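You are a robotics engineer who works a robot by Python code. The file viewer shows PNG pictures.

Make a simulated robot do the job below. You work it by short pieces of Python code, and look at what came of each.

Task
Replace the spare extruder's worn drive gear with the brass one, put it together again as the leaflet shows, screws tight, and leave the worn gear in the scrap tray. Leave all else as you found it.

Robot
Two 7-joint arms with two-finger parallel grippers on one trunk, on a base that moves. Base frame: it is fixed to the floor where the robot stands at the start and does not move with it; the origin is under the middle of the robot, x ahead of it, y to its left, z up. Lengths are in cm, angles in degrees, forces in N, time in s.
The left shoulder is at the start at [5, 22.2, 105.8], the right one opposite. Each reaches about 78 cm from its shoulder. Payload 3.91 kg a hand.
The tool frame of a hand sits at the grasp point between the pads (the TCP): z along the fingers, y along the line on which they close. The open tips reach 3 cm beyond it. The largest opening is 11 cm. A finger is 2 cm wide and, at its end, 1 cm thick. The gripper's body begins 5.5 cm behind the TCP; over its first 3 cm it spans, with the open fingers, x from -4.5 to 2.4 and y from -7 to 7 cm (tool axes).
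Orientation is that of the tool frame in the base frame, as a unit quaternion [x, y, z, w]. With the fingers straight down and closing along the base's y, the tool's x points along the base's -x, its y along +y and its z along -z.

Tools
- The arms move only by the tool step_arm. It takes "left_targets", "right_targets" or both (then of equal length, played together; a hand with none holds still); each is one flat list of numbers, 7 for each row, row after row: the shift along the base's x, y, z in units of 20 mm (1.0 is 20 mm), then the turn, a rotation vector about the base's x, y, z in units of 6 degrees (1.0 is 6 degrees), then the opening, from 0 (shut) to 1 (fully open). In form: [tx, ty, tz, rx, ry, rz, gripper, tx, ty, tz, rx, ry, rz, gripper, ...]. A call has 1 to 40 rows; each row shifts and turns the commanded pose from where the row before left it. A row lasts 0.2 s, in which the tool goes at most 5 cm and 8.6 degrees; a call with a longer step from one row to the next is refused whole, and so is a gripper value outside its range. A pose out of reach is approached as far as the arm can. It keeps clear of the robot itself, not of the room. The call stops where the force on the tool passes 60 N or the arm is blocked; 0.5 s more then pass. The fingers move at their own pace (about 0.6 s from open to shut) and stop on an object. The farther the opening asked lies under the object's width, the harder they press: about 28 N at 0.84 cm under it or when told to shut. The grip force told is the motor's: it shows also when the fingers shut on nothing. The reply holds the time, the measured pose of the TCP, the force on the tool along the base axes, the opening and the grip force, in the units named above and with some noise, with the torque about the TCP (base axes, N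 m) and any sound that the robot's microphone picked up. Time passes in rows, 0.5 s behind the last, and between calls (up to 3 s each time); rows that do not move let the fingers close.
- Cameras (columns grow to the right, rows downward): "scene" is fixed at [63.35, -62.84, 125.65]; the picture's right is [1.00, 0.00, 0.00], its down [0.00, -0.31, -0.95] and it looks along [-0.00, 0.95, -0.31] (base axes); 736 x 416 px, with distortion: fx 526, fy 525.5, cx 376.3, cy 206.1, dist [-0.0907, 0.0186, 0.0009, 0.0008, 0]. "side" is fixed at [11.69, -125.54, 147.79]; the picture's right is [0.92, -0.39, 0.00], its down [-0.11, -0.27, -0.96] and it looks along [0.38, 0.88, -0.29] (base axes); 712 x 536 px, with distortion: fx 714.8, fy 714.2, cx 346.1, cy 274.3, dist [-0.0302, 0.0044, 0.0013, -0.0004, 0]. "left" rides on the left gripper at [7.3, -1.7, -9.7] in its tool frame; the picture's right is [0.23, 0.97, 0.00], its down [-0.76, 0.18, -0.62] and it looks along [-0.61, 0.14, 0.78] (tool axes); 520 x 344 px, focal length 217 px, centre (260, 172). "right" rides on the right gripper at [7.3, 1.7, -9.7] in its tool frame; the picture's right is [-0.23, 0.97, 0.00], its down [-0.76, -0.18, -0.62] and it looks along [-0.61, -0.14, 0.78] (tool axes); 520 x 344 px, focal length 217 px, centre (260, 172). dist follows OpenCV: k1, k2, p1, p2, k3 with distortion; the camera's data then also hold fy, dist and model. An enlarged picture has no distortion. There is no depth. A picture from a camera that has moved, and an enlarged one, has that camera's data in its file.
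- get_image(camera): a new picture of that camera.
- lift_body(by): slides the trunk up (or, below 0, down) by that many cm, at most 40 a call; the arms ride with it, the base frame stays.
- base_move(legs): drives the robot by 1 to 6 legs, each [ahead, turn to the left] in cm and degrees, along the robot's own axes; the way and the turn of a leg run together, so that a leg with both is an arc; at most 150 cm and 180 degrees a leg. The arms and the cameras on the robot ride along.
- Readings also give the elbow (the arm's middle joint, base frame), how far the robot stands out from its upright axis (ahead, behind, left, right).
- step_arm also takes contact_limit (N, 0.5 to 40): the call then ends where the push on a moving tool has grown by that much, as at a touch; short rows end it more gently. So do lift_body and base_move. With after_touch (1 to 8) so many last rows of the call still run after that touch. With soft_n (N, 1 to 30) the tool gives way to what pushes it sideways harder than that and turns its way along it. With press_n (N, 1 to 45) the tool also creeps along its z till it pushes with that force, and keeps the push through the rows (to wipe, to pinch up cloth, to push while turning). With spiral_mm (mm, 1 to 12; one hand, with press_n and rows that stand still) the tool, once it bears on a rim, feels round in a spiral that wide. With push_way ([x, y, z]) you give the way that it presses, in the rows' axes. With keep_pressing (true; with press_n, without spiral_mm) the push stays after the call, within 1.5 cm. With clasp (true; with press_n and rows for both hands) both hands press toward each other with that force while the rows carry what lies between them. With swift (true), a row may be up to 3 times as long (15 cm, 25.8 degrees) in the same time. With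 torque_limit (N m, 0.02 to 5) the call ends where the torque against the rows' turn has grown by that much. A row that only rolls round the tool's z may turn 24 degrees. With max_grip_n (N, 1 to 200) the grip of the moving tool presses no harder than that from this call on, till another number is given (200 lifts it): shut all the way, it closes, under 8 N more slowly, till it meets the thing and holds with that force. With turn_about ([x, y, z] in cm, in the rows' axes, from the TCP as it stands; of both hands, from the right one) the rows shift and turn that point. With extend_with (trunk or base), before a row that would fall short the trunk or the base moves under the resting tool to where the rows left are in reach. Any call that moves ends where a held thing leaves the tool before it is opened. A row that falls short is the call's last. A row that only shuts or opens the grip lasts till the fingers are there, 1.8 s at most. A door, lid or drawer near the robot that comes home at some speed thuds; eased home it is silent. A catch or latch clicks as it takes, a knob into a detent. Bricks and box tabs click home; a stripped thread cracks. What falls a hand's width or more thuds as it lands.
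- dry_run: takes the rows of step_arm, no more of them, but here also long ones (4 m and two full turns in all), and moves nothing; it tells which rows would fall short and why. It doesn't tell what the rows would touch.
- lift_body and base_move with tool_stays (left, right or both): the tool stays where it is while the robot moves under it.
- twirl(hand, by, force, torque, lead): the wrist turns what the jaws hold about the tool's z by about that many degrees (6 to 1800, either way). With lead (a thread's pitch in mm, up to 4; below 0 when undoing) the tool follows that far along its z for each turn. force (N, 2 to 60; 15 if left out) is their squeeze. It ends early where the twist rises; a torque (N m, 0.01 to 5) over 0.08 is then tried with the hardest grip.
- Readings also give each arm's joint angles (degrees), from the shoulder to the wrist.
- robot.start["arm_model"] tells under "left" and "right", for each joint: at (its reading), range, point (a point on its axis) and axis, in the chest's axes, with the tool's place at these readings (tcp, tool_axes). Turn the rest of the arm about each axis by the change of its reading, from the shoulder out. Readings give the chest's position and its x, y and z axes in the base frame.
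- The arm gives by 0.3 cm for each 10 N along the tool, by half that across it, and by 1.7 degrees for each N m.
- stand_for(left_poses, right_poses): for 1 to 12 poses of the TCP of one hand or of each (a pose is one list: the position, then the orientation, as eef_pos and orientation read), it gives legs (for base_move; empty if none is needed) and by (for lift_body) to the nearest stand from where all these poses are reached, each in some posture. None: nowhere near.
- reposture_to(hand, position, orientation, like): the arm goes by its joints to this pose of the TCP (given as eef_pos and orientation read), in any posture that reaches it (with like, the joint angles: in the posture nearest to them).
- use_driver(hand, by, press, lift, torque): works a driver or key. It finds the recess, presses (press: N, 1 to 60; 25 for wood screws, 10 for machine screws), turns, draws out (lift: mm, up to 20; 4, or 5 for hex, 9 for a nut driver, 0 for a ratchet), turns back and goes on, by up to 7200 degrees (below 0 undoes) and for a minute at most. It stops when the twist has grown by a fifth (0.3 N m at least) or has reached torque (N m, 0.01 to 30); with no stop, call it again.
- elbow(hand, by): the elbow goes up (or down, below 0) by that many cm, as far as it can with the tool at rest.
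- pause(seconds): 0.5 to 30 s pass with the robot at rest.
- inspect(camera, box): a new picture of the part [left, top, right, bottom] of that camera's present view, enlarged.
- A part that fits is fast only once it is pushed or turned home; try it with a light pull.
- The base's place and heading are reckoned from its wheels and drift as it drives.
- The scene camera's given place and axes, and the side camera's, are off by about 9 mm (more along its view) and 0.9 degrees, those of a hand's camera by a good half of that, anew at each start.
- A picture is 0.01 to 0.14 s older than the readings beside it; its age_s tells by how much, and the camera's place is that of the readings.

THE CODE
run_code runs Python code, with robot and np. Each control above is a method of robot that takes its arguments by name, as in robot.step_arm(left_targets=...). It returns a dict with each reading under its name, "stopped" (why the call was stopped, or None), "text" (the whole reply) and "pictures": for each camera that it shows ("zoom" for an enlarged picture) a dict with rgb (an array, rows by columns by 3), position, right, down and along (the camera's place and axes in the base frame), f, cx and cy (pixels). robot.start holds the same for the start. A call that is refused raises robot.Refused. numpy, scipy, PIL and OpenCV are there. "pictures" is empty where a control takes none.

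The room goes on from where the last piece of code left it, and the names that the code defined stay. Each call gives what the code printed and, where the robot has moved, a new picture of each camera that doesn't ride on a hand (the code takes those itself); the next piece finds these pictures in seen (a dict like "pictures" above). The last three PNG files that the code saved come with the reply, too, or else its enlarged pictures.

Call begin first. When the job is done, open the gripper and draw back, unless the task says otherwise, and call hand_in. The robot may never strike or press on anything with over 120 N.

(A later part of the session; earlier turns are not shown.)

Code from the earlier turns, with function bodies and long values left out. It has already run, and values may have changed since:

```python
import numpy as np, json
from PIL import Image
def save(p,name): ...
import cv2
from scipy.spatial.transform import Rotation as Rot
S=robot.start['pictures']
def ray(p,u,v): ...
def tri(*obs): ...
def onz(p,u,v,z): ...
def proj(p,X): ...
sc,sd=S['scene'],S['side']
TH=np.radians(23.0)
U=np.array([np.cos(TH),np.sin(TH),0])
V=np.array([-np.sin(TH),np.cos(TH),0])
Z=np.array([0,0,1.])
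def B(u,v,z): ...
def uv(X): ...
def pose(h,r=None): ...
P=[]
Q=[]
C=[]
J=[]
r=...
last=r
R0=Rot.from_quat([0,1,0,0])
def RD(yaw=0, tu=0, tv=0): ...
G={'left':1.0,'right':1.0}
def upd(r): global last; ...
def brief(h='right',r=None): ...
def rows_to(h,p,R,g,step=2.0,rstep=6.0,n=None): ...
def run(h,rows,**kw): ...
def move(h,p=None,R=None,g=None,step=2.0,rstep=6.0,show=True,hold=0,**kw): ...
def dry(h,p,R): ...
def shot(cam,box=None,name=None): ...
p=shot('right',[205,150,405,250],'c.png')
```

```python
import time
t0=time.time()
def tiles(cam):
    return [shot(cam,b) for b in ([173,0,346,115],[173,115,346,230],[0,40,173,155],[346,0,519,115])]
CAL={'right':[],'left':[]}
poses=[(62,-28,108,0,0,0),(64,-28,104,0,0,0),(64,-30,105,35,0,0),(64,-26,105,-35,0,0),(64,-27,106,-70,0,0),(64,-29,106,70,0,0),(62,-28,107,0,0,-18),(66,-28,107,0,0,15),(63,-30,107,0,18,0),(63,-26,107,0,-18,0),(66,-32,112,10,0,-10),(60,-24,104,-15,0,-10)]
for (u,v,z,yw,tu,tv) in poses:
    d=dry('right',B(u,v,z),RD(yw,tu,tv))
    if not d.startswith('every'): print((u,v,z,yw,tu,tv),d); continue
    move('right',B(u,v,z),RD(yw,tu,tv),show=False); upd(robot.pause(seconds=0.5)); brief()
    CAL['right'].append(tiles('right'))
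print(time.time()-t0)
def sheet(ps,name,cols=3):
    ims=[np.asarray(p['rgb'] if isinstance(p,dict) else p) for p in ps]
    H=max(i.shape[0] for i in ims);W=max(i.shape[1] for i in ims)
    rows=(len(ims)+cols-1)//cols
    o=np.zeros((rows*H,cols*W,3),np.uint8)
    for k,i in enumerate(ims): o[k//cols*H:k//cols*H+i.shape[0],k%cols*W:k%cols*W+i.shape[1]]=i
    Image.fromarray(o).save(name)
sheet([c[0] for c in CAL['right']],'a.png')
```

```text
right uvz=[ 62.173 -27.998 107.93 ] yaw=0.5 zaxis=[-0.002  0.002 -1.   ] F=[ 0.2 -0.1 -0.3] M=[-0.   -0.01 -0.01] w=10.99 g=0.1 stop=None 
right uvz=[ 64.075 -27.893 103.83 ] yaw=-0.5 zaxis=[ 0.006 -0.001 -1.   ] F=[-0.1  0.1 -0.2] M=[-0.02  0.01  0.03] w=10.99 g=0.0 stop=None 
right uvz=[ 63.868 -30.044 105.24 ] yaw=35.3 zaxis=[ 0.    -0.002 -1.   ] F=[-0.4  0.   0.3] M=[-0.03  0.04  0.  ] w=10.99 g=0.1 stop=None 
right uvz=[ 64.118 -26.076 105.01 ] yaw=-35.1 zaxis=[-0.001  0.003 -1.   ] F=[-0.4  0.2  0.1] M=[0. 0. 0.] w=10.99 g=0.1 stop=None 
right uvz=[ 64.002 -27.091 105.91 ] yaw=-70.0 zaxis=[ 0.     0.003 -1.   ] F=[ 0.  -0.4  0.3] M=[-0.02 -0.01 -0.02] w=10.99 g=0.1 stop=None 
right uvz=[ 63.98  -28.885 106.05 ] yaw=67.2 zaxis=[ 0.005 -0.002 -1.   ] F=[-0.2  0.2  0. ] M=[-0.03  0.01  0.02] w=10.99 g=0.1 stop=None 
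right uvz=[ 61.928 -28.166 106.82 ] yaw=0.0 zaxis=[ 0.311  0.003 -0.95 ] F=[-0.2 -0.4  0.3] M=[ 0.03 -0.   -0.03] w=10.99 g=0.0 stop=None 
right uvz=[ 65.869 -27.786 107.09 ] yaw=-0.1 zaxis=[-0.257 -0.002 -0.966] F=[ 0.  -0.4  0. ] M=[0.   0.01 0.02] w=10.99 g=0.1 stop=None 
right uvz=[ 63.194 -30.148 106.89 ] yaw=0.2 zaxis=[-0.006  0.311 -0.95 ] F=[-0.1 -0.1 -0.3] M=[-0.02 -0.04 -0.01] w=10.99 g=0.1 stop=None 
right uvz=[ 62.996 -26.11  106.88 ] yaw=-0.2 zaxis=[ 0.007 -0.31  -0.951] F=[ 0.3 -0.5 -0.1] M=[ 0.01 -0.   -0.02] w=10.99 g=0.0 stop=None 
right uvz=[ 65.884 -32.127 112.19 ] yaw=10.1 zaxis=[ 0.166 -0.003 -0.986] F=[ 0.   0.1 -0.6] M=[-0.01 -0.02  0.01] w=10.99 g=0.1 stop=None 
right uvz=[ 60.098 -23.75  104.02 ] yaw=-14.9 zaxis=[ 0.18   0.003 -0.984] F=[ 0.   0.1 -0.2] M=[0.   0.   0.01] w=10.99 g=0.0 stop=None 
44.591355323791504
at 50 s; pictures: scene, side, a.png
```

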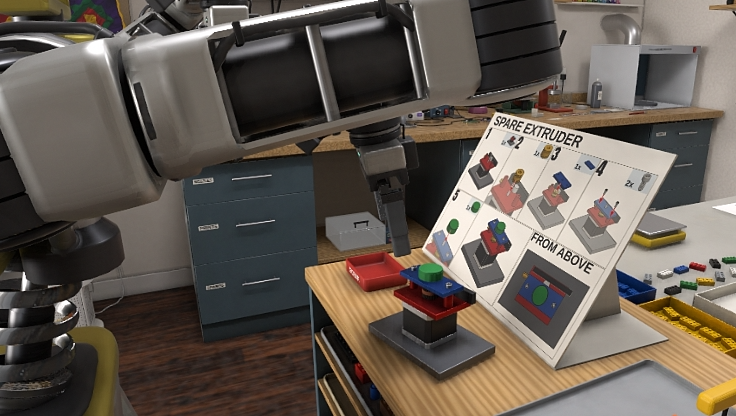

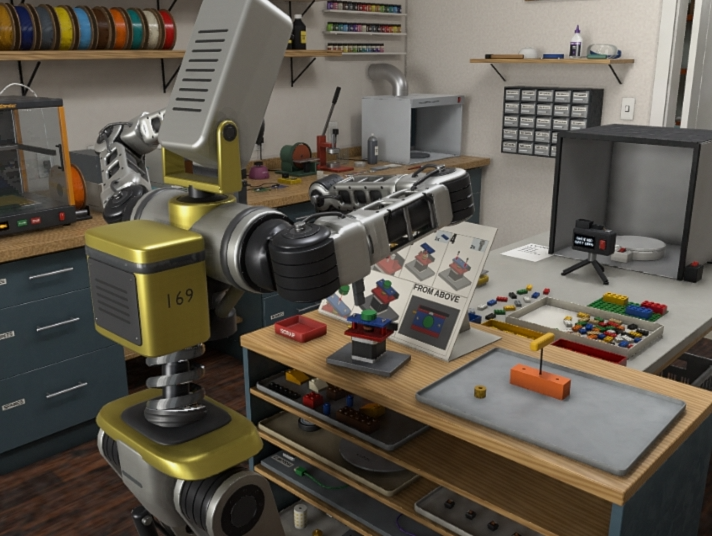

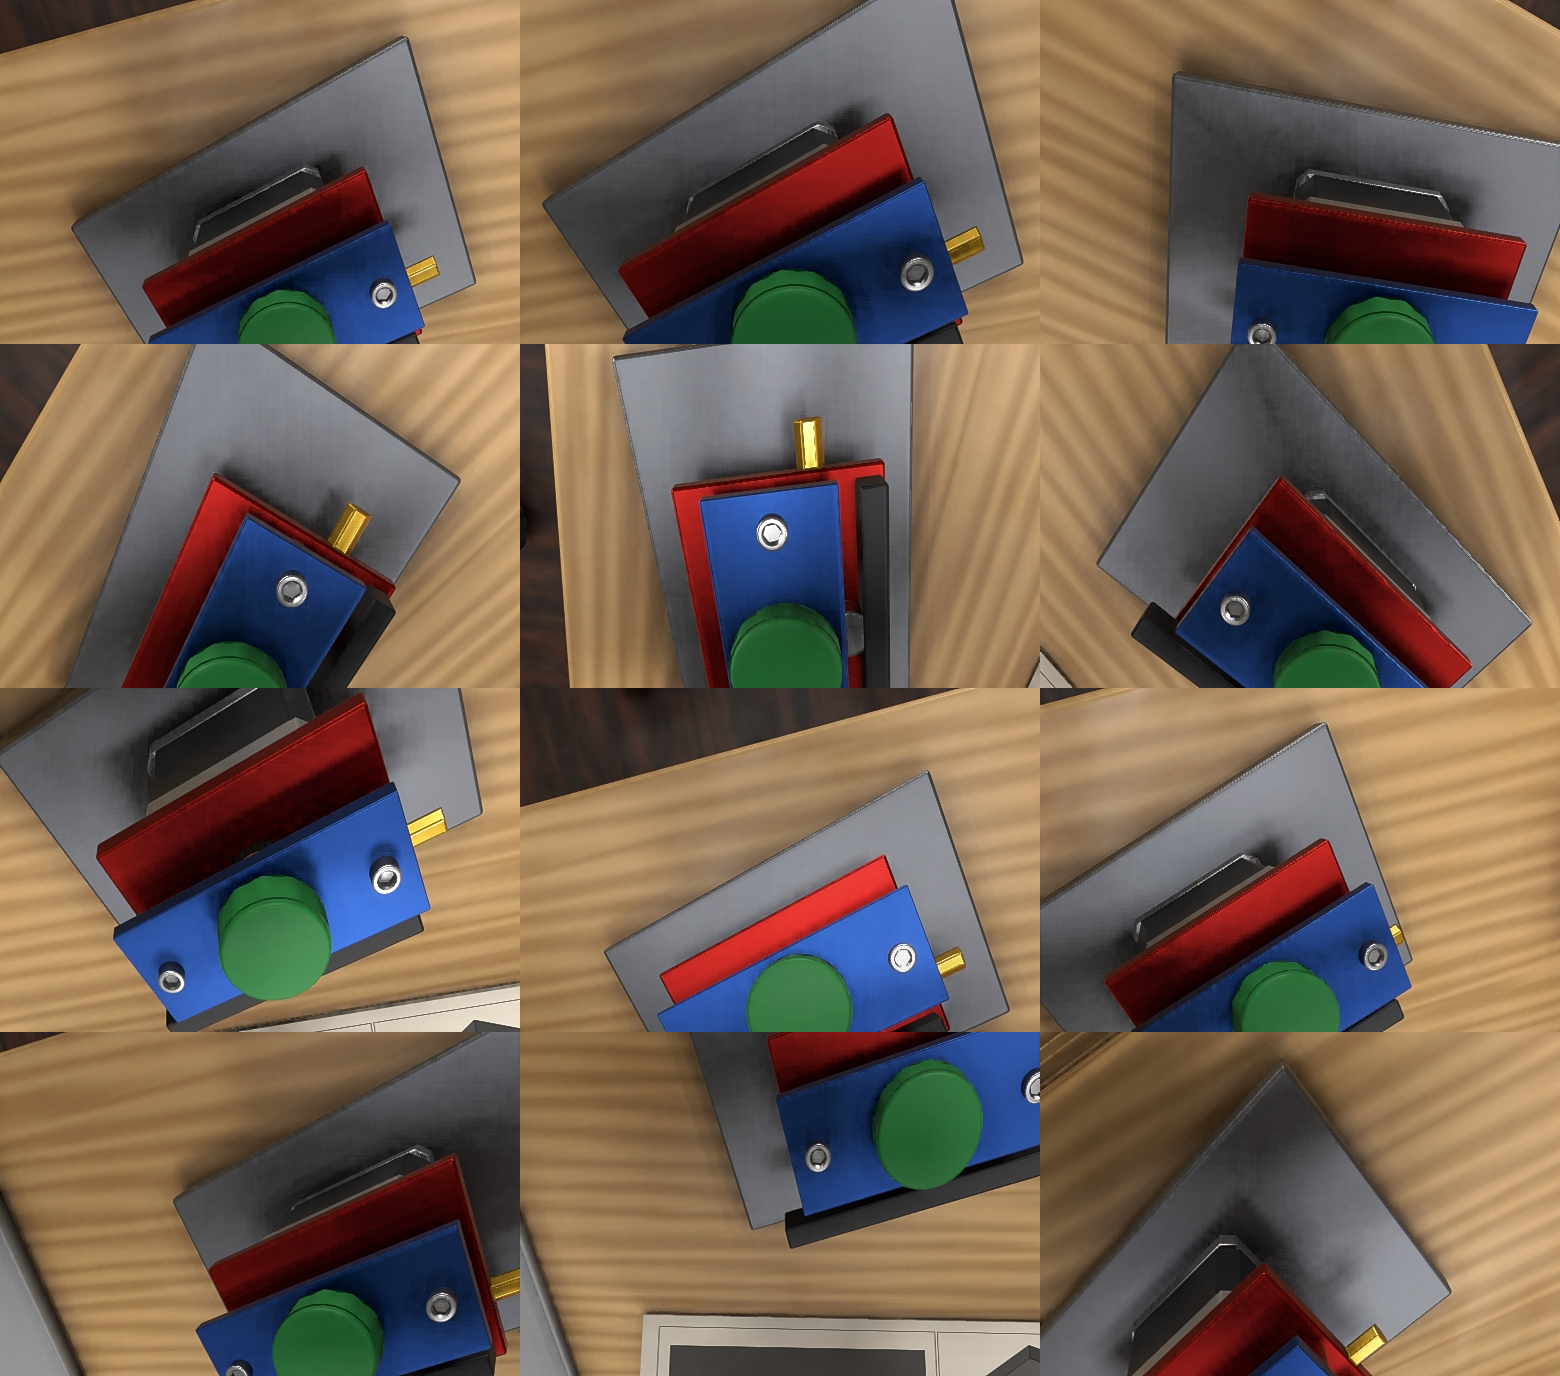

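```python
from scipy.optimize import least_squares
from scipy.sparse import lil_matrix
sift=cv2.SIFT_create(contrastThreshold=0.01)
def camR(p):
    M=np.c_[p['right'],p['down'],p['along']]; return Rot.from_matrix(M)
def feats(view):
    xs=[];ds=[]
    for p in view:
        g=cv2.cvtColor(np.asarray(p['rgb']).astype(np.uint8),cv2.COLOR_RGB2GRAY)
        k,d=sift.detectAndCompute(g,None)
        if d is None: continue
        for kk,dd in zip(k,d):
            xs.append([(kk.pt[0]-0.25+0.5-p['cx'])/p['f'],(kk.pt[1]-0.25+0.5-p['cy'])/p['f']]); ds.append(np.sqrt(dd/dd.sum()))
    return np.array(xs),np.array(ds,np.float32)
FE=[feats(v) for v in CAL['right']]
print([len(f[0]) for f in FE])
for v in CAL['right']:
    p=v[0]; print(p['R'].inv().apply(p['position']-p['tcp']), np.degrees((p['R'].inv()*camR(p)).as_rotvec()), p['f'],p['cx'],p['cy'], np.array(p['right']).tolist())
```

```text
[988, 843, 814, 1240, 1376, 1884, 1256, 997, 1265, 912, 1034, 1202]
[ 7.302  1.725 -9.705] [-27.34  -34.541  98.998] 648.1 261.5 514.5 [-0.1766, 0.9843, 0.0025]
[ 7.261  1.762 -9.695] [-27.443 -34.44   98.803] 648.1 261.5 514.5 [-0.1622, 0.9867, 0.0017]
[ 7.312  1.703 -9.736] [-27.304 -34.541  98.852] 648.1 261.5 514.5 [-0.708, 0.7062, -0.0026]
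[ 7.299  1.632 -9.711] [-27.263 -34.693  98.814] 648.1 261.5 514.5 [0.4276, 0.904, -0.0014]
[ 7.15   1.781 -9.649] [-27.353 -34.635  98.663] 648.1 261.5 514.5 [0.867, 0.4982, -0.0015]
[ 7.403  1.537 -9.689] [-27.557 -34.478  98.649] 648.1 261.5 514.5 [-0.9753, 0.2209, -0.0038]
[ 7.282  1.663 -9.71 ] [-27.359 -34.573  98.77 ] 648.1 261.5 514.5 [-0.1814, 0.9806, 0.0733]
[ 7.208  1.619 -9.644] [-27.366 -34.473  98.779] 648.1 261.5 514.5 [-0.177, 0.9824, -0.0607]
[ 7.325  1.552 -9.591] [-27.357 -34.537  98.912] 648.1 261.5 514.5 [-0.1534, 0.9408, 0.3025]
[ 7.275  1.796 -9.785] [-27.327 -34.408  98.764] 648.1 261.5 514.5 [-0.1502, 0.9421, -0.2999]
[ 7.434  1.546 -9.565] [-27.486 -34.54   98.793] 648.1 261.5 514.5 [-0.3438, 0.939, 0.0071]
[ 7.187  1.677 -9.648] [-27.487 -34.684  98.761] 648.1 261.5 514.5 [0.086, 0.9924, 0.088]
at 50 s; pictures: none, as the robot has not moved
```

```python
def build_tracks(views,FE,thr=0.03):
    n=len(views); Cs=[np.array(v[0]['position'],float) for v in views]; Rs=[camR(v[0]) for v in views]
    parent={}
    def find(a):
        while parent.setdefault(a,a)!=a:
            parent[a]=parent[parent[a]]; a=parent[a]
        return a
    bf=cv2.BFMatcher()
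    for i in range(n):
        for j in range(i+1,n):
            m=bf.knnMatch(FE[i][1],FE[j][1],k=2)
            g=[a for a,b in m if a.distance<0.75*b.distance]
            if len(g)<8: continue
            xi=FE[i][0][[a.queryIdx for a in g]];xj=FE[j][0][[a.trainIdx for a in g]]
            di=Rs[i].apply(np.c_[xi,np.ones(len(g))]);dj=Rs[j].apply(np.c_[xj,np.ones(len(g))])
            ok=[]
            for k in range(len(g)):
                if np.linalg.norm(xi[k]-xj[k])<0.006: continue
                a=di[k]/np.linalg.norm(di[k]);b=dj[k]/np.linalg.norm(dj[k])
                s,*_=np.linalg.lstsq(np.c_[a,-b],Cs[j]-Cs[i],rcond=None)
                if min(s)<8 or max(s)>70: continue
                e=np.linalg.norm(Cs[i]+s[0]*a-Cs[j]-s[1]*b)/s[0]
                if e<thr: ok.append(k)
            if len(ok)<10: continue
            E,mask=cv2.findEssentialMat(xi[ok],xj[ok],np.eye(3),cv2.RANSAC,0.999,0.002)
            if mask is None: continue
            for k,mm in zip(ok,mask.ravel()):
                if mm: parent[find((i,g[k].queryIdx))]=find((j,g[k].trainIdx))
    T={}
    for a in list(parent): T.setdefault(find(a),[]).append(a)
    out=[]
    for t in T.values():
        vs=[a[0] for a in t]
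        if len(set(vs))==len(vs) and len(t)>=3: out.append([(i,FE[i][0][k]) for i,k in t])
    return out
TR=build_tracks(CAL['right'],FE); print(len(TR), np.bincount([i for t in TR for i,_ in t]))
def tri_all(TR,Cs,Ms,ti,vi,xy):
    d=np.einsum('nij,nj->ni',Ms[vi],np.c_[xy,np.ones(len(xy))]); d/=np.linalg.norm(d,axis=1)[:,None]
    Pm=np.eye(3)[None]-d[:,:,None]*d[:,None,:]
    A=np.zeros((len(TR),3,3));b=np.zeros((len(TR),3))
    np.add.at(A,ti,Pm);np.add.at(b,ti,np.einsum('nij,nj->ni',Pm,Cs[vi]))
    X=np.linalg.solve(A+1e-9*np.eye(3),b[:,:,None])[:,:,0]
    q=np.einsum('nji,nj->ni',Ms[vi],X[ti]-Cs[vi])
    return X,(q[:,:2]/q[:,2:]-xy)*650
def flat(TR):
    return np.array([k for k,t in enumerate(TR) for _ in t]),np.array([i for t in TR for i,_ in t]),np.array([x for t in TR for _,x in t])
def BA(views,TR,src='cam',free=False,sp=0.1,sr=0.15):
    n=len(views); ti,vi,xy=flat(TR)
    if src=='cam':
        C0=np.array([v[0]['position'] for v in views]);Rr=Rot.concatenate([camR(v[0]) for v in views])
    else:
        C0=np.array([v[0]['tcp']+v[0]['R'].apply(NOMP[v[0]['cam']]) for v in views]);Rr=Rot.concatenate([v[0]['R']*NOMR[v[0]['cam']] for v in views])
    def cams(x):
        Cs=C0+Rr.apply(x[:3]); R=Rr*Rot.from_rotvec(np.radians(x[3:6]))
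        if free:
            e=x[6:].reshape(n,6); Cs=Cs+e[:,:3]; R=Rot.from_rotvec(np.radians(e[:,3:]))*R
        return Cs,R.as_matrix()
    def f(x):
        Cs,Ms=cams(x); X,e=tri_all(TR,Cs,Ms,ti,vi,xy); e=e.ravel(); e=e/np.sqrt(np.sqrt(1+e*e))
        if free: e=np.r_[e,(x[6:].reshape(n,6)/np.array([sp]*3+[sr]*3)).ravel()]
        return e
    s=least_squares(f,np.zeros(6+(6*n if free else 0)),max_nfev=40)
    Cs,Ms=cams(s.x); X,e=tri_all(TR,Cs,Ms,ti,vi,xy)
    return s.x,X,np.linalg.norm(e,axis=1),ti,Cs,Ms
NOMP={'right':np.mean([v[0]['R'].inv().apply(v[0]['position']-v[0]['tcp']) for v in CAL['right']],0)}
NOMR={'right':Rot.concatenate([v[0]['R'].inv()*camR(v[0]) for v in CAL['right']]).mean()}
print(NOMP,NOMR['right'].as_matrix())
for src in('cam','tcp'):
    x,X,e,ti,Cs,Ms=BA(CAL['right'],TR,src); print(src,x,np.percentile(e,[25,50,75,90]))
x,X,e,ti,Cs,Ms=BA(CAL['right'],TR,'cam',True); print(x[:6],np.percentile(e,[25,50,75,90])); print(x[6:].reshape(-1,6))
```

```text
215 [110  85  67  46  45  68  85  55  82  92  63  63]
{'right': array([ 7.286,  1.666, -9.677])} [[-0.228 -0.762 -0.607]
 [ 0.974 -0.178 -0.142]
 [ 0.    -0.623  0.782]]
cam [-0.142 -0.406  1.514 -0.174  0.294  0.102] [0.983 1.503 2.443 4.605]
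tcp [ 0.025 -0.241  1.142 -0.188  0.138 -0.096] [0.745 1.345 2.414 4.611]
[ 0.042 -0.24   1.289 -0.116 -0.056 -0.122] [0.27  0.616 1.41  4.263]
[[-0.033 -0.009 -0.016  0.053  0.036  0.016]
 [-0.056 -0.059  0.012 -0.042 -0.021 -0.058]
 [ 0.054  0.017 -0.045 -0.017  0.066 -0.098]
 [ 0.04  -0.017  0.017  0.03   0.067  0.064]
 [-0.034  0.07   0.045 -0.078  0.017 -0.09 ]
 [-0.09   0.014 -0.098 -0.051 -0.061 -0.031]
 [-0.047 -0.025 -0.091  0.015 -0.169  0.078]
 [ 0.072  0.03   0.033 -0.059  0.04  -0.045]
 [ 0.008  0.07   0.093  0.06  -0.05   0.045]
 [ 0.076 -0.032  0.011 -0.055  0.015 -0.053]
 [ 0.011 -0.008  0.018  0.17  -0.022  0.067]
 [-0.002 -0.051  0.023 -0.054  0.068  0.091]]
at 50 s; pictures: none, as the robot has not moved
```

```python
def priors(views):
    C=[];R=[]
    for v in views:
        p=v[0];c=p['cam']
        C.append((np.array(p['position'])+p['tcp']+p['R'].apply(NOMP[c]))/2)
        R.append(Rot.concatenate([camR(p),p['R']*NOMR[c]]).mean())
    return np.array(C),Rot.concatenate(R)
def BA2(views,TR,focal=False,sp=0.05,sr=0.07,spx=0.5):
    n=len(views); ti,vi,xy=flat(TR); C0,Rr=priors(views)
    def cams(x):
        e=x[7:].reshape(n,6); Cs=C0+Rr.apply(x[:3])+e[:,:3]; R=Rot.from_rotvec(np.radians(e[:,3:]))*Rr*Rot.from_rotvec(np.radians(x[3:6]))
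        return Cs,R.as_matrix()
    def f(x):
        Cs,Ms=cams(x); X,e=tri_all(TR,Cs,Ms,ti,vi,xy/(1+x[6]/100)); e=e.ravel()/spx; e=e/np.sqrt(np.sqrt(1+e*e/2))
        return np.r_[e,(x[7:].reshape(n,6)/np.array([sp]*3+[sr]*3)).ravel(),x[6]*(0.3 if focal else 1000)]
    s=least_squares(f,np.zeros(7+6*n),max_nfev=40)
    Cs,Ms=cams(s.x); X,e=tri_all(TR,Cs,Ms,ti,vi,xy/(1+s.x[6]/100))
    sd_=np.sqrt(np.diag(np.linalg.inv(s.jac.T@s.jac)))
    return s.x,X,np.linalg.norm(e,axis=1),ti,Cs,Ms,sd_
T2=TR
for thr in(4,2,1.2):
    x,X,e,ti,Cs,Ms,sdv=BA2(CAL['right'],T2)
    print(len(T2),x[:7],sdv[:7],np.percentile(e,[25,50,75,90]))
    mx=np.zeros(len(T2));np.maximum.at(mx,ti,e); T2=[t for t,m in zip(T2,mx) if m<thr]
for fo in(True,False):
    x,X,e,ti,Cs,Ms,sdv=BA2(CAL['right'],T2,fo)
    print(len(T2),x[:7],sdv[:7],np.percentile(e,[25,50,75,90]))
print(x[7:].reshape(-1,6))
print(np.bincount([i for t in T2 for i,_ in t]))
print(np.sort(X[:,2]).round(1))
```

```text
215 [ 0.03  -0.203  1.182 -0.145  0.044 -0.168  0.   ] [0.036 0.06  0.113 0.048 0.081 0.097 0.001] [0.252 0.6   1.402 4.284]
179 [-0.024 -0.244  1.301 -0.113  0.103 -0.036  0.   ] [0.037 0.06  0.113 0.048 0.082 0.096 0.001] [0.195 0.413 0.858 1.499]
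158 [-0.033 -0.255  1.336 -0.107  0.121 -0.023  0.   ] [0.037 0.061 0.113 0.048 0.082 0.097 0.001] [0.175 0.35  0.681 1.094]
125 [-0.035 -0.255  1.361 -0.105  0.131  0.042 -0.101] [0.038 0.062 0.118 0.052 0.088 0.104 0.129] [0.149 0.268 0.518 0.804]
125 [-0.034 -0.254  1.339 -0.111  0.131  0.045 -0.   ] [0.038 0.062 0.115 0.051 0.088 0.104 0.001] [0.147 0.266 0.518 0.808]
[[-0.08   0.039 -0.031  0.038 -0.011 -0.072]
 [-0.042 -0.007  0.041  0.008  0.057 -0.012]
 [ 0.02   0.013 -0.029 -0.009 -0.012 -0.081]
 [-0.    -0.039 -0.015 -0.04   0.029  0.028]
 [-0.008  0.015 -0.004  0.024 -0.025 -0.058]
 [ 0.003 -0.02  -0.036  0.    -0.012  0.024]
 [-0.004 -0.027  0.008 -0.014  0.008  0.044]
 [ 0.049 -0.01  -0.004  0.009 -0.039  0.063]
 [ 0.008  0.043  0.041  0.022 -0.028  0.01 ]
 [-0.006  0.022  0.005 -0.017 -0.017 -0.009]
 [ 0.027 -0.013  0.008  0.041  0.051  0.018]
 [ 0.034 -0.016  0.015 -0.061 -0.013  0.041]]
[54 46 42 17 21 40 48 23 59 44 35 36]
[85.6 85.8 85.8 85.8 85.8 85.8 85.8 85.8 85.8 85.8 85.9 85.9 85.9 85.9 85.9 85.9 85.9 85.9 86.  86.  86.  86.  86.  86.  86.  86.  86.  86.  86.  86.  86.
 86.  86.1 86.1 86.1 86.1 86.1 86.1 86.1 86.2 86.4 86.5 86.6 86.7 86.9 87.1 87.2 87.3 87.3 87.5 87.6 87.6 87.7 87.7 87.9 87.9 88.  88.  88.1 88.2 88.3 88.3
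 88.5 88.5 90.5 90.5 90.6 90.7 90.8 91.  91.2 91.7 91.7 91.8 92.2 92.3 92.4 92.5 92.7 92.9 93.  93.  93.  93.1 93.3 93.3 93.4 93.5 93.6 94.1 94.1 94.3 94.3
 94.4 94.5 94.5 94.5 95.1 95.2 95.3 95.3 95.6 95.7 95.9 95.9 96.1 96.1 96.2 96.2 96.4 97.1 97.2 97.2 97.2 97.2 97.2 97.2 97.2 97.2 97.5 97.5 97.7 97.7 98.
 98.1]
at 50 s; pictures: none, as the robot has not moved
```

```python
XR=x[:6].copy()
MP={'right':NOMP['right']+NOMR['right'].apply(XR[:3])}; MR={'right':NOMR['right']*Rot.from_rotvec(np.radians(XR[3:6]))}
print(MP)
def toolcam(p):
    c=p['cam'];M=MR[c].as_matrix(); q=dict(p); q.update(position=MP[c],right=M[:,0],down=M[:,1],along=M[:,2]); return q
def fix(p):
    c=p['cam']
    if c not in MP: return p
    Rc=camR(p)*NOMR[c].inv(); tc=np.array(p['position'])-Rc.apply(NOMP[c])
    Rm=Rot.concatenate([Rc,p['R']]).mean()
    cn=(np.array(p['position'])+p['tcp']+p['R'].apply(NOMP[c]))/2
    t=cn-Rm.apply(NOMP[c])
    M=(Rm*MR[c]).as_matrix(); q=dict(p); q.update(position=t+Rm.apply(MP[c]),right=M[:,0],down=M[:,1],along=M[:,2],tcp2=t,R2=Rm); return q
def mark(p,pts,col=(255,0,255),img=None,sz=4):
    im=np.ascontiguousarray(np.asarray(p['rgb']).astype(np.uint8)).copy() if img is None else img
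    for X in pts:
        u,v=proj(p,X)-0.5
        if abs(u)<5000 and abs(v)<5000: cv2.drawMarker(im,(int(round(u)),int(round(v))),col,cv2.MARKER_CROSS,2*sz,1)
    return im
move('right',B(62,-28,108),RD())
a=shot('right',[120,130,206,187]);b=shot('right',[330,90,416,147])
pts=[[xx,yy,zz] for xx in(-1,1) for yy in(-5.495,5.495,-6.495,6.495) for zz in(3,)]
ims=[mark(toolcam(q),pts) for q in(a,b)]
robot.step_arm(right_targets=[0]*6+[0.0]); G['right']=0; upd(robot.pause(seconds=0.5)); brief()
c=shot('right',[190,100,320,186]); d=shot('right')
ims+= [mark(toolcam(c),[[xx,yy,3] for xx in(-1,0,1) for yy in(-1,0,1)]), mark(toolcam(d),[[0,0,0],[0,0,3]])]
sheet(ims,'a.png',2)
```

```text
{'right': array([ 6.675,  1.488, -8.472])}
right uvz=[ 62.129 -28.024 108.1  ] yaw=-0.0 zaxis=[-0.006  0.001 -1.   ] F=[0.2 0.  0.4] M=[ 0.01 -0.03 -0.01] w=10.99 g=0.1 stop=None 
right uvz=[ 62.12 -28.02 108.1 ] yaw=-0.0 zaxis=[-0.006  0.001 -1.   ] F=[-0.1 -0.4 -0. ] M=[-0.   -0.01  0.02] w=0.0 g=19.3 stop=None
at 53 s; pictures: scene, side, a.png
```

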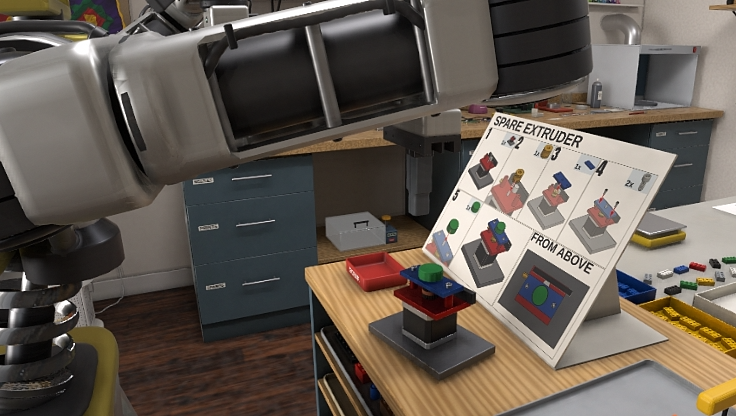

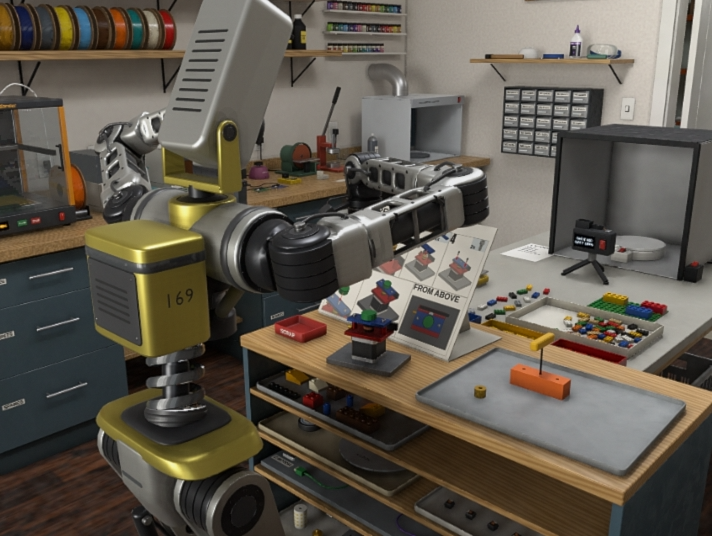

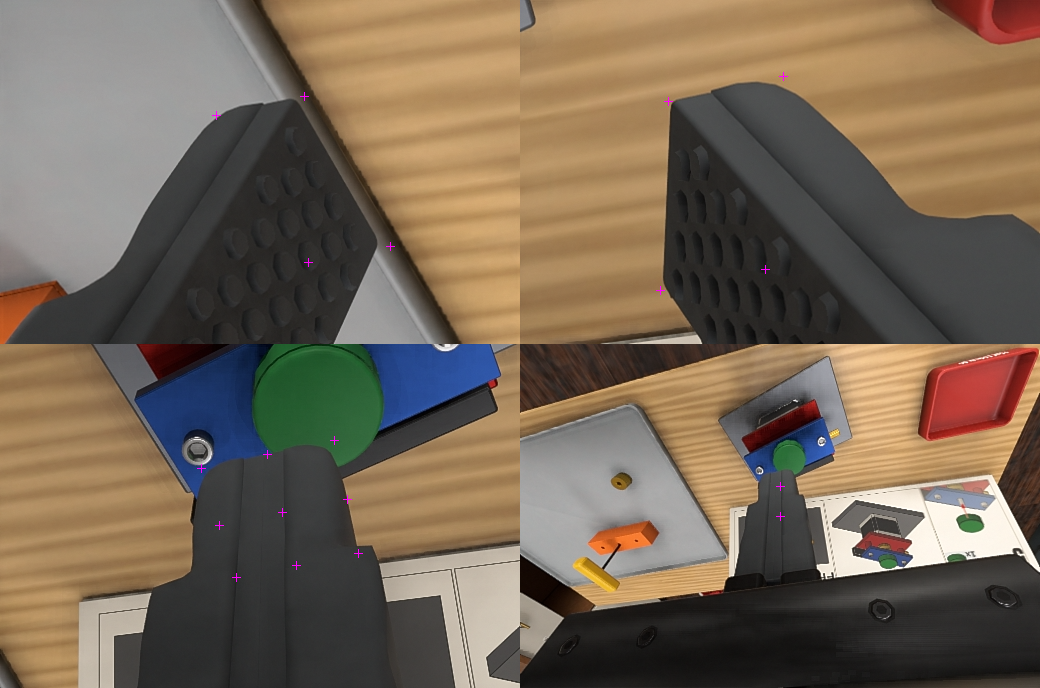

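```python
MP['right']=MP['right']+np.array([0,0.05,0])
FULL={'right':(520,344),'left':(520,344),'scene':(736,416),'side':(712,536)}
FIXED={}
def basecam(cam):
    if cam in('scene','side'):
        q=dict(S[cam]); q.update(FIXED.get(cam,{})); return q
    t,R=pose(cam); M=(R*MR[cam]).as_matrix()
    return dict(position=t+R.apply(MP[cam]),right=M[:,0],down=M[:,1],along=M[:,2],f=216.7,cx=260,cy=172)
def look(cam,X,zoom=4,name=None):
    W,H=FULL[cam]; u,v=proj(basecam(cam),X); w,h=W/zoom,H/zoom
    l=np.clip(u-w/2,0,W-w);t=np.clip(v-h/2,0,H-h)
    p=shot(cam,[l,t,l+w,t+h],name)
    if cam in FIXED: p.update(FIXED[cam])
    return fix(p)
def projN(p,X):
    q=X-np.array(p['position']); z=q@np.array(p['along'])
    return np.stack([p['cx']+p['f']*(q@np.array(p['right']))/z,p['cy']+p['f']*(q@np.array(p['down']))/z],-1)
def ortho(p,cu,cv_,z,hu=3,hv=5,res=50,grid=1.0,marks=(),circ=()):
    H=int(2*hu*res);W=int(2*hv*res)
    uu=cu+hu-(np.arange(H)+0.5)/res; vv=cv_+hv-(np.arange(W)+0.5)/res
    X=uu[:,None,None]*U+vv[None,:,None]*V+z*Z
    m=(projN(p,X)-0.5).astype(np.float32)
    im=cv2.remap(np.asarray(p['rgb']).astype(np.uint8),m[...,0],m[...,1],cv2.INTER_CUBIC)
    px=lambda u,v:((cv_+hv-v)*res-0.5,(cu+hu-u)*res-0.5)
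    if grid:
        for u in np.arange(np.ceil((cu-hu)/grid)*grid,cu+hu,grid):
            yy=int(round(px(u,0)[1])); cv2.line(im,(0,yy),(8,yy),(255,255,0),1); cv2.putText(im,f'{u:g}',(10,yy+4),0,0.35,(255,255,0),1)
            for v in np.arange(np.ceil((cv_-hv)/grid)*grid,cv_+hv,grid):
                xx=int(round(px(u,v)[0])); cv2.circle(im,(xx,yy),1,(255,255,0),-1)
        for v in np.arange(np.ceil((cv_-hv)/grid)*grid,cv_+hv,grid):
            xx=int(round(px(0,v)[0])); cv2.line(im,(xx,0),(xx,8),(255,255,0),1); cv2.putText(im,f'{v:g}',(xx-14,20),0,0.35,(255,255,0),1)
    for u,v in marks: cv2.drawMarker(im,tuple(int(round(a)) for a in px(u,v)),(255,0,255),cv2.MARKER_CROSS,10,1)
    for u,v,rr in circ: cv2.circle(im,tuple(int(round(a*16)) for a in px(u,v)),int(rr*res*16),(255,0,255),1,cv2.LINE_AA,4)
    return im
move('right',g=1.0,hold=3,show=False)
EV=[]
for (u,v,z,yw,tu,tv) in [(64,-28,104,0,0,0),(64,-28,104,-70,0,0),(64,-28,104,60,0,0),(63,-28,104,0,0,-20)]:
    move('right',B(u,v,z),RD(yw,tu,tv),hold=2)
    EV.append(look('right',B(64.3,-28,96),3))
sheet(EV,'a.png',2)
```

```text
right uvz=[ 63.93  -28.082 103.67 ] yaw=0.1 zaxis=[ 0.003 -0.005 -1.   ] F=[0.3 0.5 0. ] M=[ 0.02  0.01 -0.02] w=11.01 g=0.1 stop=None 
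right uvz=[ 64.004 -27.831 104.24 ] yaw=-70.3 zaxis=[ 0.001 -0.001 -1.   ] F=[ 0.1 -0.   0. ] M=[-0.02 -0.02  0.  ] w=11.01 g=0.1 stop=None 
right uvz=[ 63.784 -28.194 104.04 ] yaw=60.2 zaxis=[-0.002 -0.001 -1.   ] F=[ 0.3 -0.2 -0.1] M=[ 0.03 -0.01  0.02] w=11.01 g=0.0 stop=None 
right uvz=[ 62.959 -27.963 104.04 ] yaw=0.1 zaxis=[ 0.343 -0.001 -0.939] F=[-0.2  0.2 -0.2] M=[ 0.01 -0.02 -0.01] w=11.01 g=0.0 stop=None
at 66 s; pictures: scene, side, a.png
```

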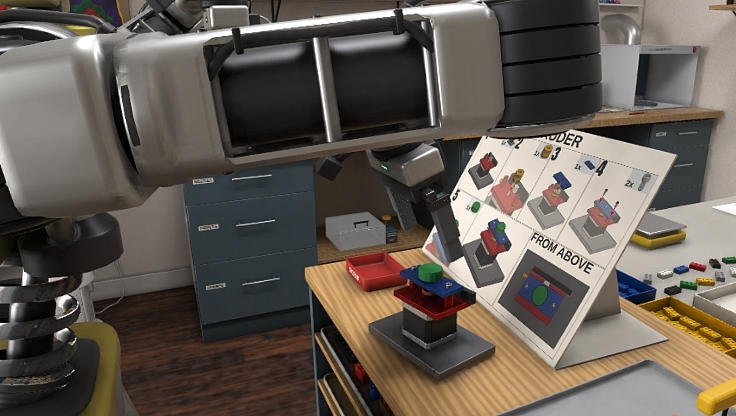

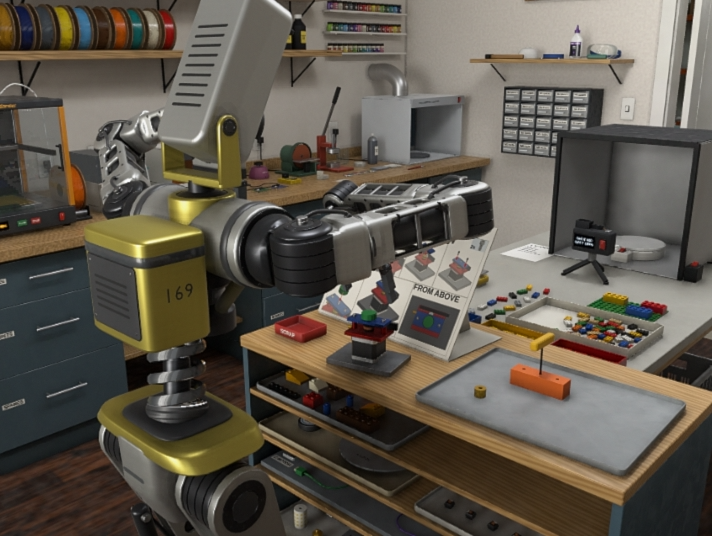

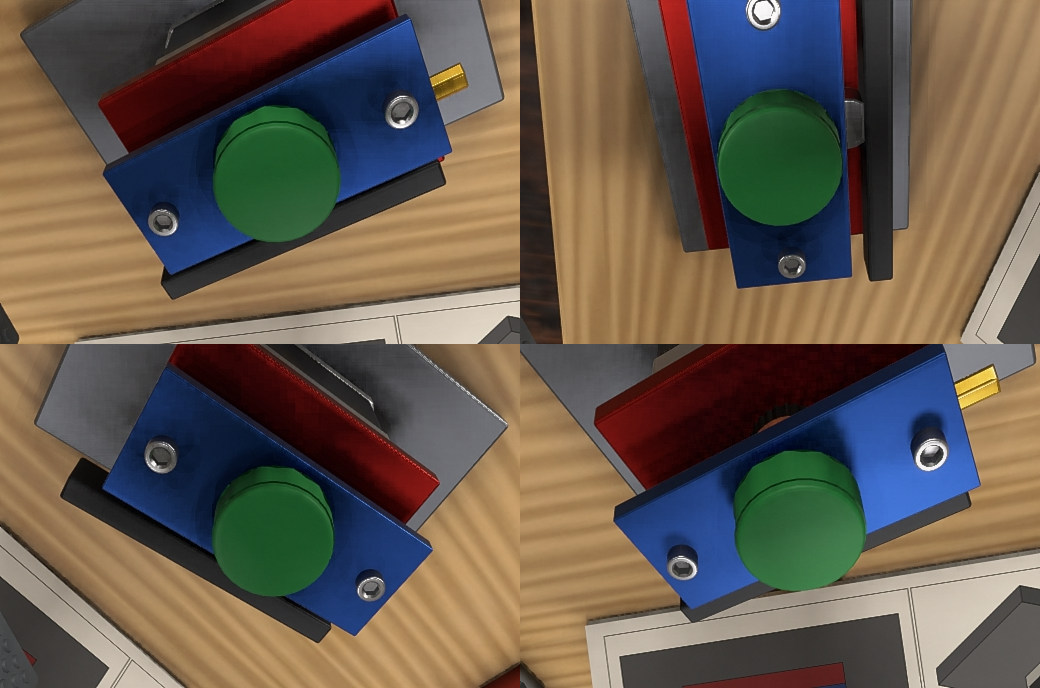

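```python
def T(views,*px,off=True,cols=2):
    obs=[]
    for k,(p,q) in enumerate(zip(views,px)):
        if q is None: continue
        H,W=p['rgb'].shape[:2]
        obs.append((p,q[0]+0.5-(k%cols*W if off else 0),q[1]+0.5-(k//cols*H if off else 0)))
    X,e=tri(*obs); return uv(X),e
print('screwR',T(EV,(162,222),(791,266),(160,456),(682,567)))
print('screwL',T(EV,(402,112),(763,12),(371,588),(930,454)))
print('knob',T(EV,(276,184),(780,166),(273,541),(801,537)))
print('cov FR',T(EV,(104,173),(737,288),(165,371),(614,521)))
print('cov BR',T(EV,(172,274),(851,276),(103,488),(669,608)))
print('cov BL',T(EV,(451,150),None,(355,635),(980,485)))
print('cov FL',T(EV,(411,20),None,(432,549),(946,352)))
print('red FR',T(EV,(99,106),(706,250),None,(595,424)))
print('base FR',T(EV,(22,34),(683,251),None,None))
print('base BL',T(EV,(503,98),None,None,(1034,362)))
print('lever R',T(EV,(172,299),(892,279),(61,495),(691,622)))
print(last['right_elbow'],last['right_joint angles'])
```

```text
screwR (array([ 65.024, -30.869,  96.13 ]), [0.07, 0.005, 0.04, 0.1])
screwL (array([ 63.463, -24.232,  96.151]), [0.044, 0.012, 0.041, 0.067])
knob (array([ 64.26 , -27.532,  96.948]), [0.08, 0.014, 0.035, 0.09])
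cov FR (array([ 63.511, -32.073,  95.714]), [0.049, 0.008, 0.022, 0.068])
cov BR (array([ 66.918, -31.45 ,  95.639]), [0.144, 0.141, 0.146, 0.409])
cov BL (array([ 64.944, -22.988,  95.723]), [0.064, 0.036, 0.097])
cov FL (array([ 61.558, -23.755,  95.628]), [0.059, 0.053, 0.09])
red FR (array([ 62.398, -32.227,  93.323]), [0.087, 0.024, 0.077])
base FR (array([ 61.11 , -35.82 ,  87.379]), [0.014, 0.014])
base BL (array([ 67.246, -19.224,  87.417]), [0.063, 0.063])
lever R (array([ 68.508, -31.86 ,  94.632]), [0.046, 0.027, 0.068, 0.069])
[72.01, -30.86, 124.53] [96.2, 15.2, -95.5, 106.1, -105.4, 85.0, -88.4]
at 66 s; pictures: none, as the robot has not moved
```

```python
move('right',B(64,-28,110),RD(0),show=False)
print(dry('right',B(70,-57,108),RD(0)))
move('right',B(68,-56,108),RD(0),hold=2)
print(last['right_elbow'],last['right_joint angles'])
a=fix(shot('right',name='a.png'))
SC0=look('scene',B(64.25,-27.5,93),4,'b.png')
```

```text
every row is in reach
right uvz=[ 67.797 -55.774 107.9  ] yaw=-0.0 zaxis=[ 0.006 -0.001 -1.   ] F=[ 0.2 -0.3 -0.6] M=[ 0.04 -0.03  0.02] w=11.01 g=0.2 stop=None 
[69.82, -49.61, 123.32] [95.9, 52.3, -87.6, 93.2, -86.2, 96.5, -139.4]
at 71 s; pictures: scene, side, a.png, b.png
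```

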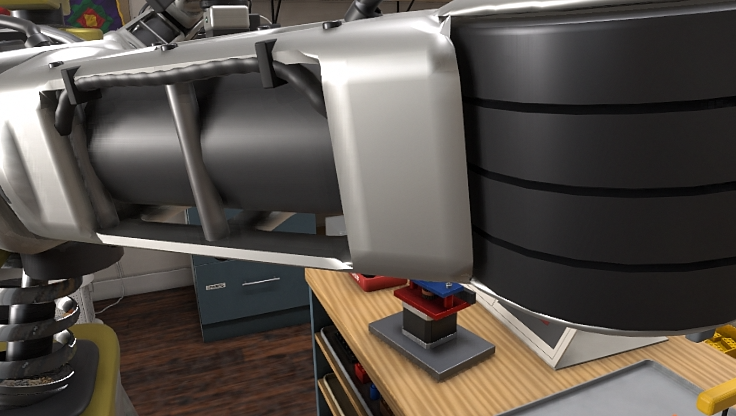

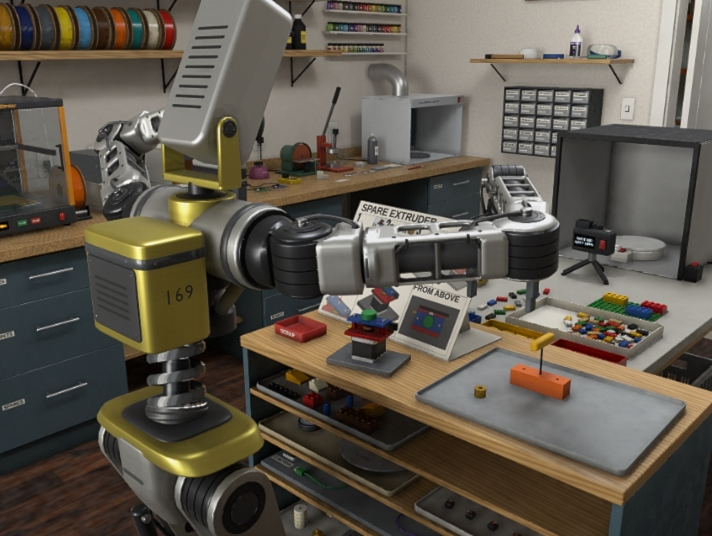

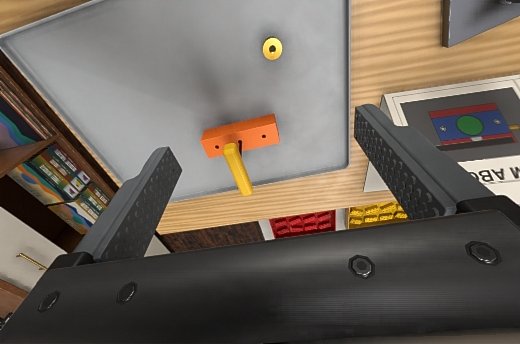

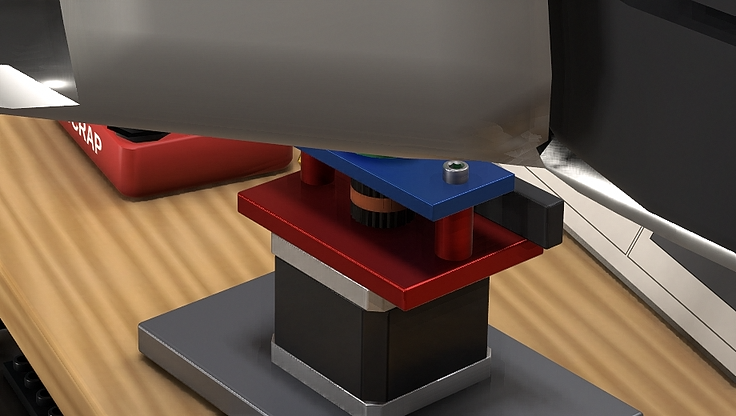

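```python
print(proj(sd,sc['position']))
KV=[];GV=[]
for (u,v,z,yw,tu,tv) in [(72,-58,106,0,0,0),(72,-56,106,50,0,0),(72,-56,106,-60,0,0),(68,-58,104,0,0,-20)]:
    d=dry('right',B(u,v,z),RD(yw,tu,tv))
    if not d.startswith('every'): print(d); continue
    move('right',B(u,v,z),RD(yw,tu,tv),hold=2)
    KV.append(look('right',B(76.5,-60,93),3)); GV.append(look('right',B(67.4,-53.6,87),6))
sheet(KV,'a.png',2);sheet(GV,'b.png',2)
```

```text
[547.948 261.048]
right uvz=[ 72.046 -58.023 106.05 ] yaw=-0.2 zaxis=[-0.002  0.002 -1.   ] F=[ 0.1 -0.1 -0.4] M=[0.   0.01 0.  ] w=11.01 g=0.1 stop=None 
right hand would fall short: row 6, 7, 8, 9, 10 (row 6: joint 7 at its end (1 is at the shoulder); short by 0.2 cm and 5.0 degrees; another posture of the arm reaches the last pose; with extend_with the robot looks for a place from which the rows are in reach)
right uvz=[ 72.337 -56.083 106.08 ] yaw=-59.8 zaxis=[-0.003 -0.    -1.   ] F=[ 0.3 -0.2  0. ] M=[-0.01  0.   -0.01] w=11.01 g=0.0 stop=None 
right uvz=[ 67.871 -58.185 103.91 ] yaw=0.1 zaxis=[ 0.344  0.003 -0.939] F=[-0.2  0.2  0.2] M=[-0.   -0.01 -0.02] w=11.01 g=0.1 stop=None
at 78 s; pictures: scene, side, a.png, b.png
```

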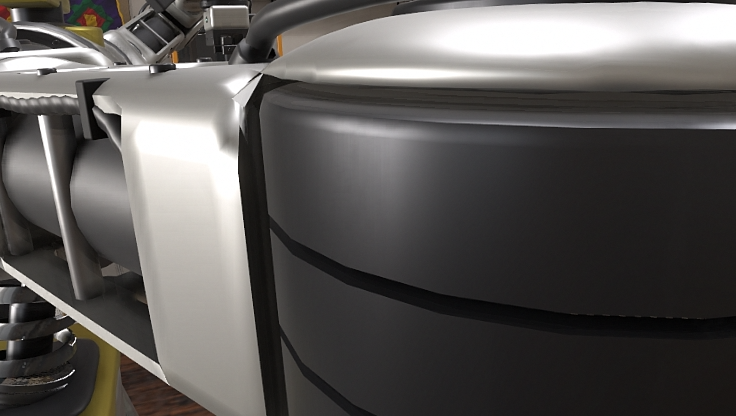

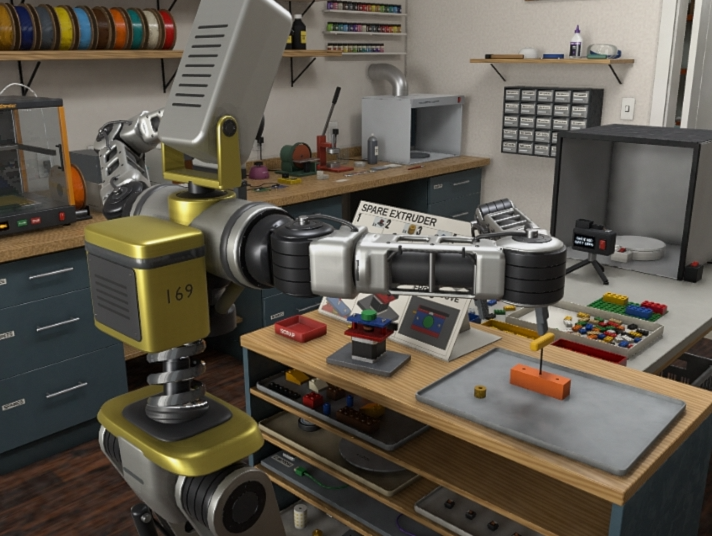

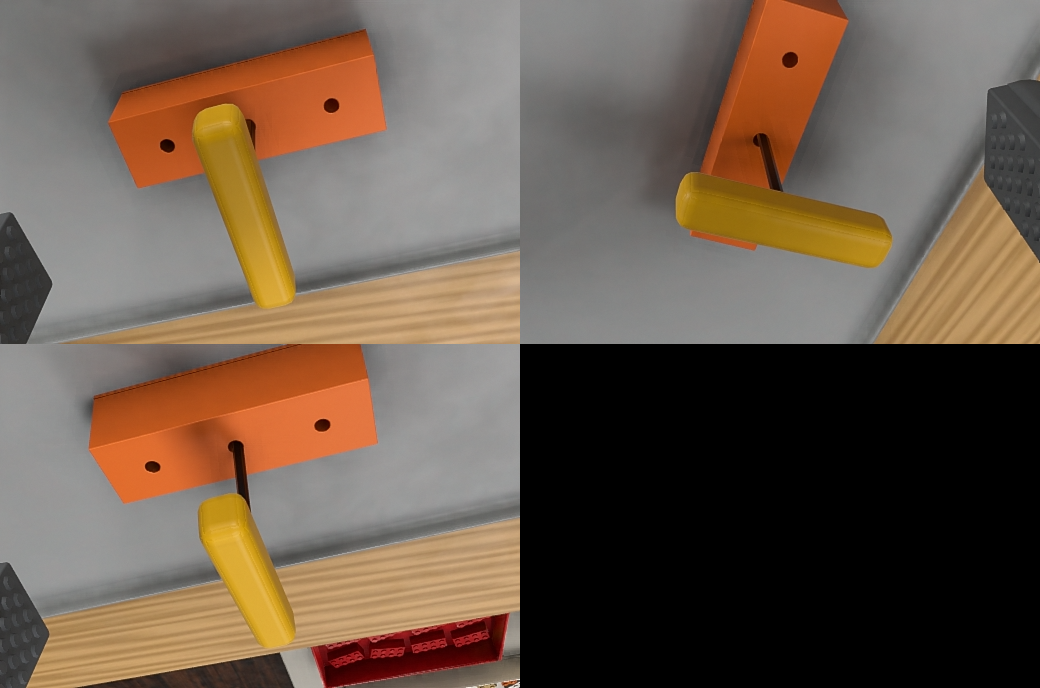

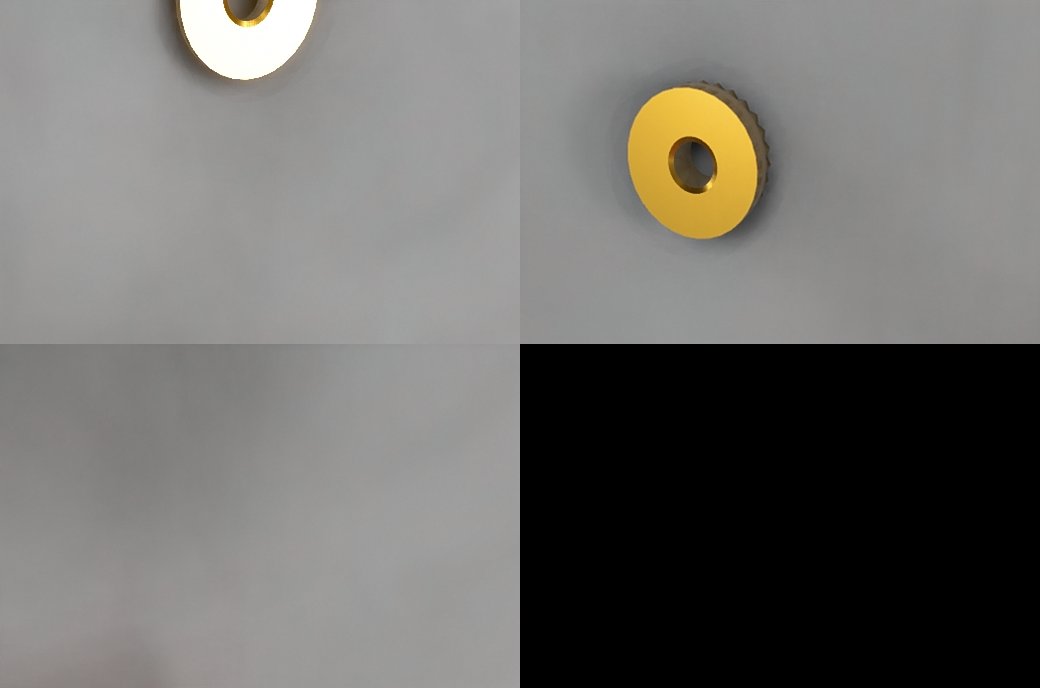

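```python
print('holeL',T(KV,(331,105),(790,60),(322,425)))
print('holeR',T(KV,(167,145),None,(152,467)))
print('holeM',T(KV,None,(761,141),(236,446)))
print('blk BL',T(KV,(386,129),(848,20),(378,443)))
print('blk BR',T(KV,(137,188),(756,250),(125,504)))
print('blk FR',T(KV,(109,123),(691,236),(89,448)))
print('handle near end top',T(KV,(214,128),(682,204),(217,530)))
print('handle far end top',T(KV,(276,305),(884,257),(278,645)))
print('gear',T(GV,(247,-3),(692,165)))
print('gear hole from a', uv(onz(a,272.5,48.5,88.0)))
sheet([ortho(k,76.3,-60,97.0,5,4,40) for k in KV]+[ortho(k,76.3,-60,98.0,5,4,40) for k in KV],'a.png',3)
```

```text
holeL (array([ 76.178, -57.143,  89.325]), [0.015, 0.009, 0.024])
holeR (array([ 76.266, -64.164,  89.422]), [0.025, 0.025])
holeM (array([ 76.278, -60.681,  89.318]), [0.022, 0.022])
blk BL (array([ 77.707, -55.101,  89.335]), [0.01, 0.016, 0.007])
blk BR (array([ 78.017, -66.144,  89.281]), [0.045, 0.023, 0.024])
blk FR (array([ 74.825, -66.212,  89.275]), [0.047, 0.048, 0.033])
handle near end top (array([ 72.982, -60.534,  96.427]), [0.071, 0.12, 0.133])
handle far end top (array([ 80.142, -60.366,  96.445]), [0.039, 0.046, 0.014])
gear (array([ 66.045, -53.828,  87.944]), [0.042, 0.042])
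gear hole from a [ 65.937 -53.832  88.   ]
at 78 s; pictures: a.png
```

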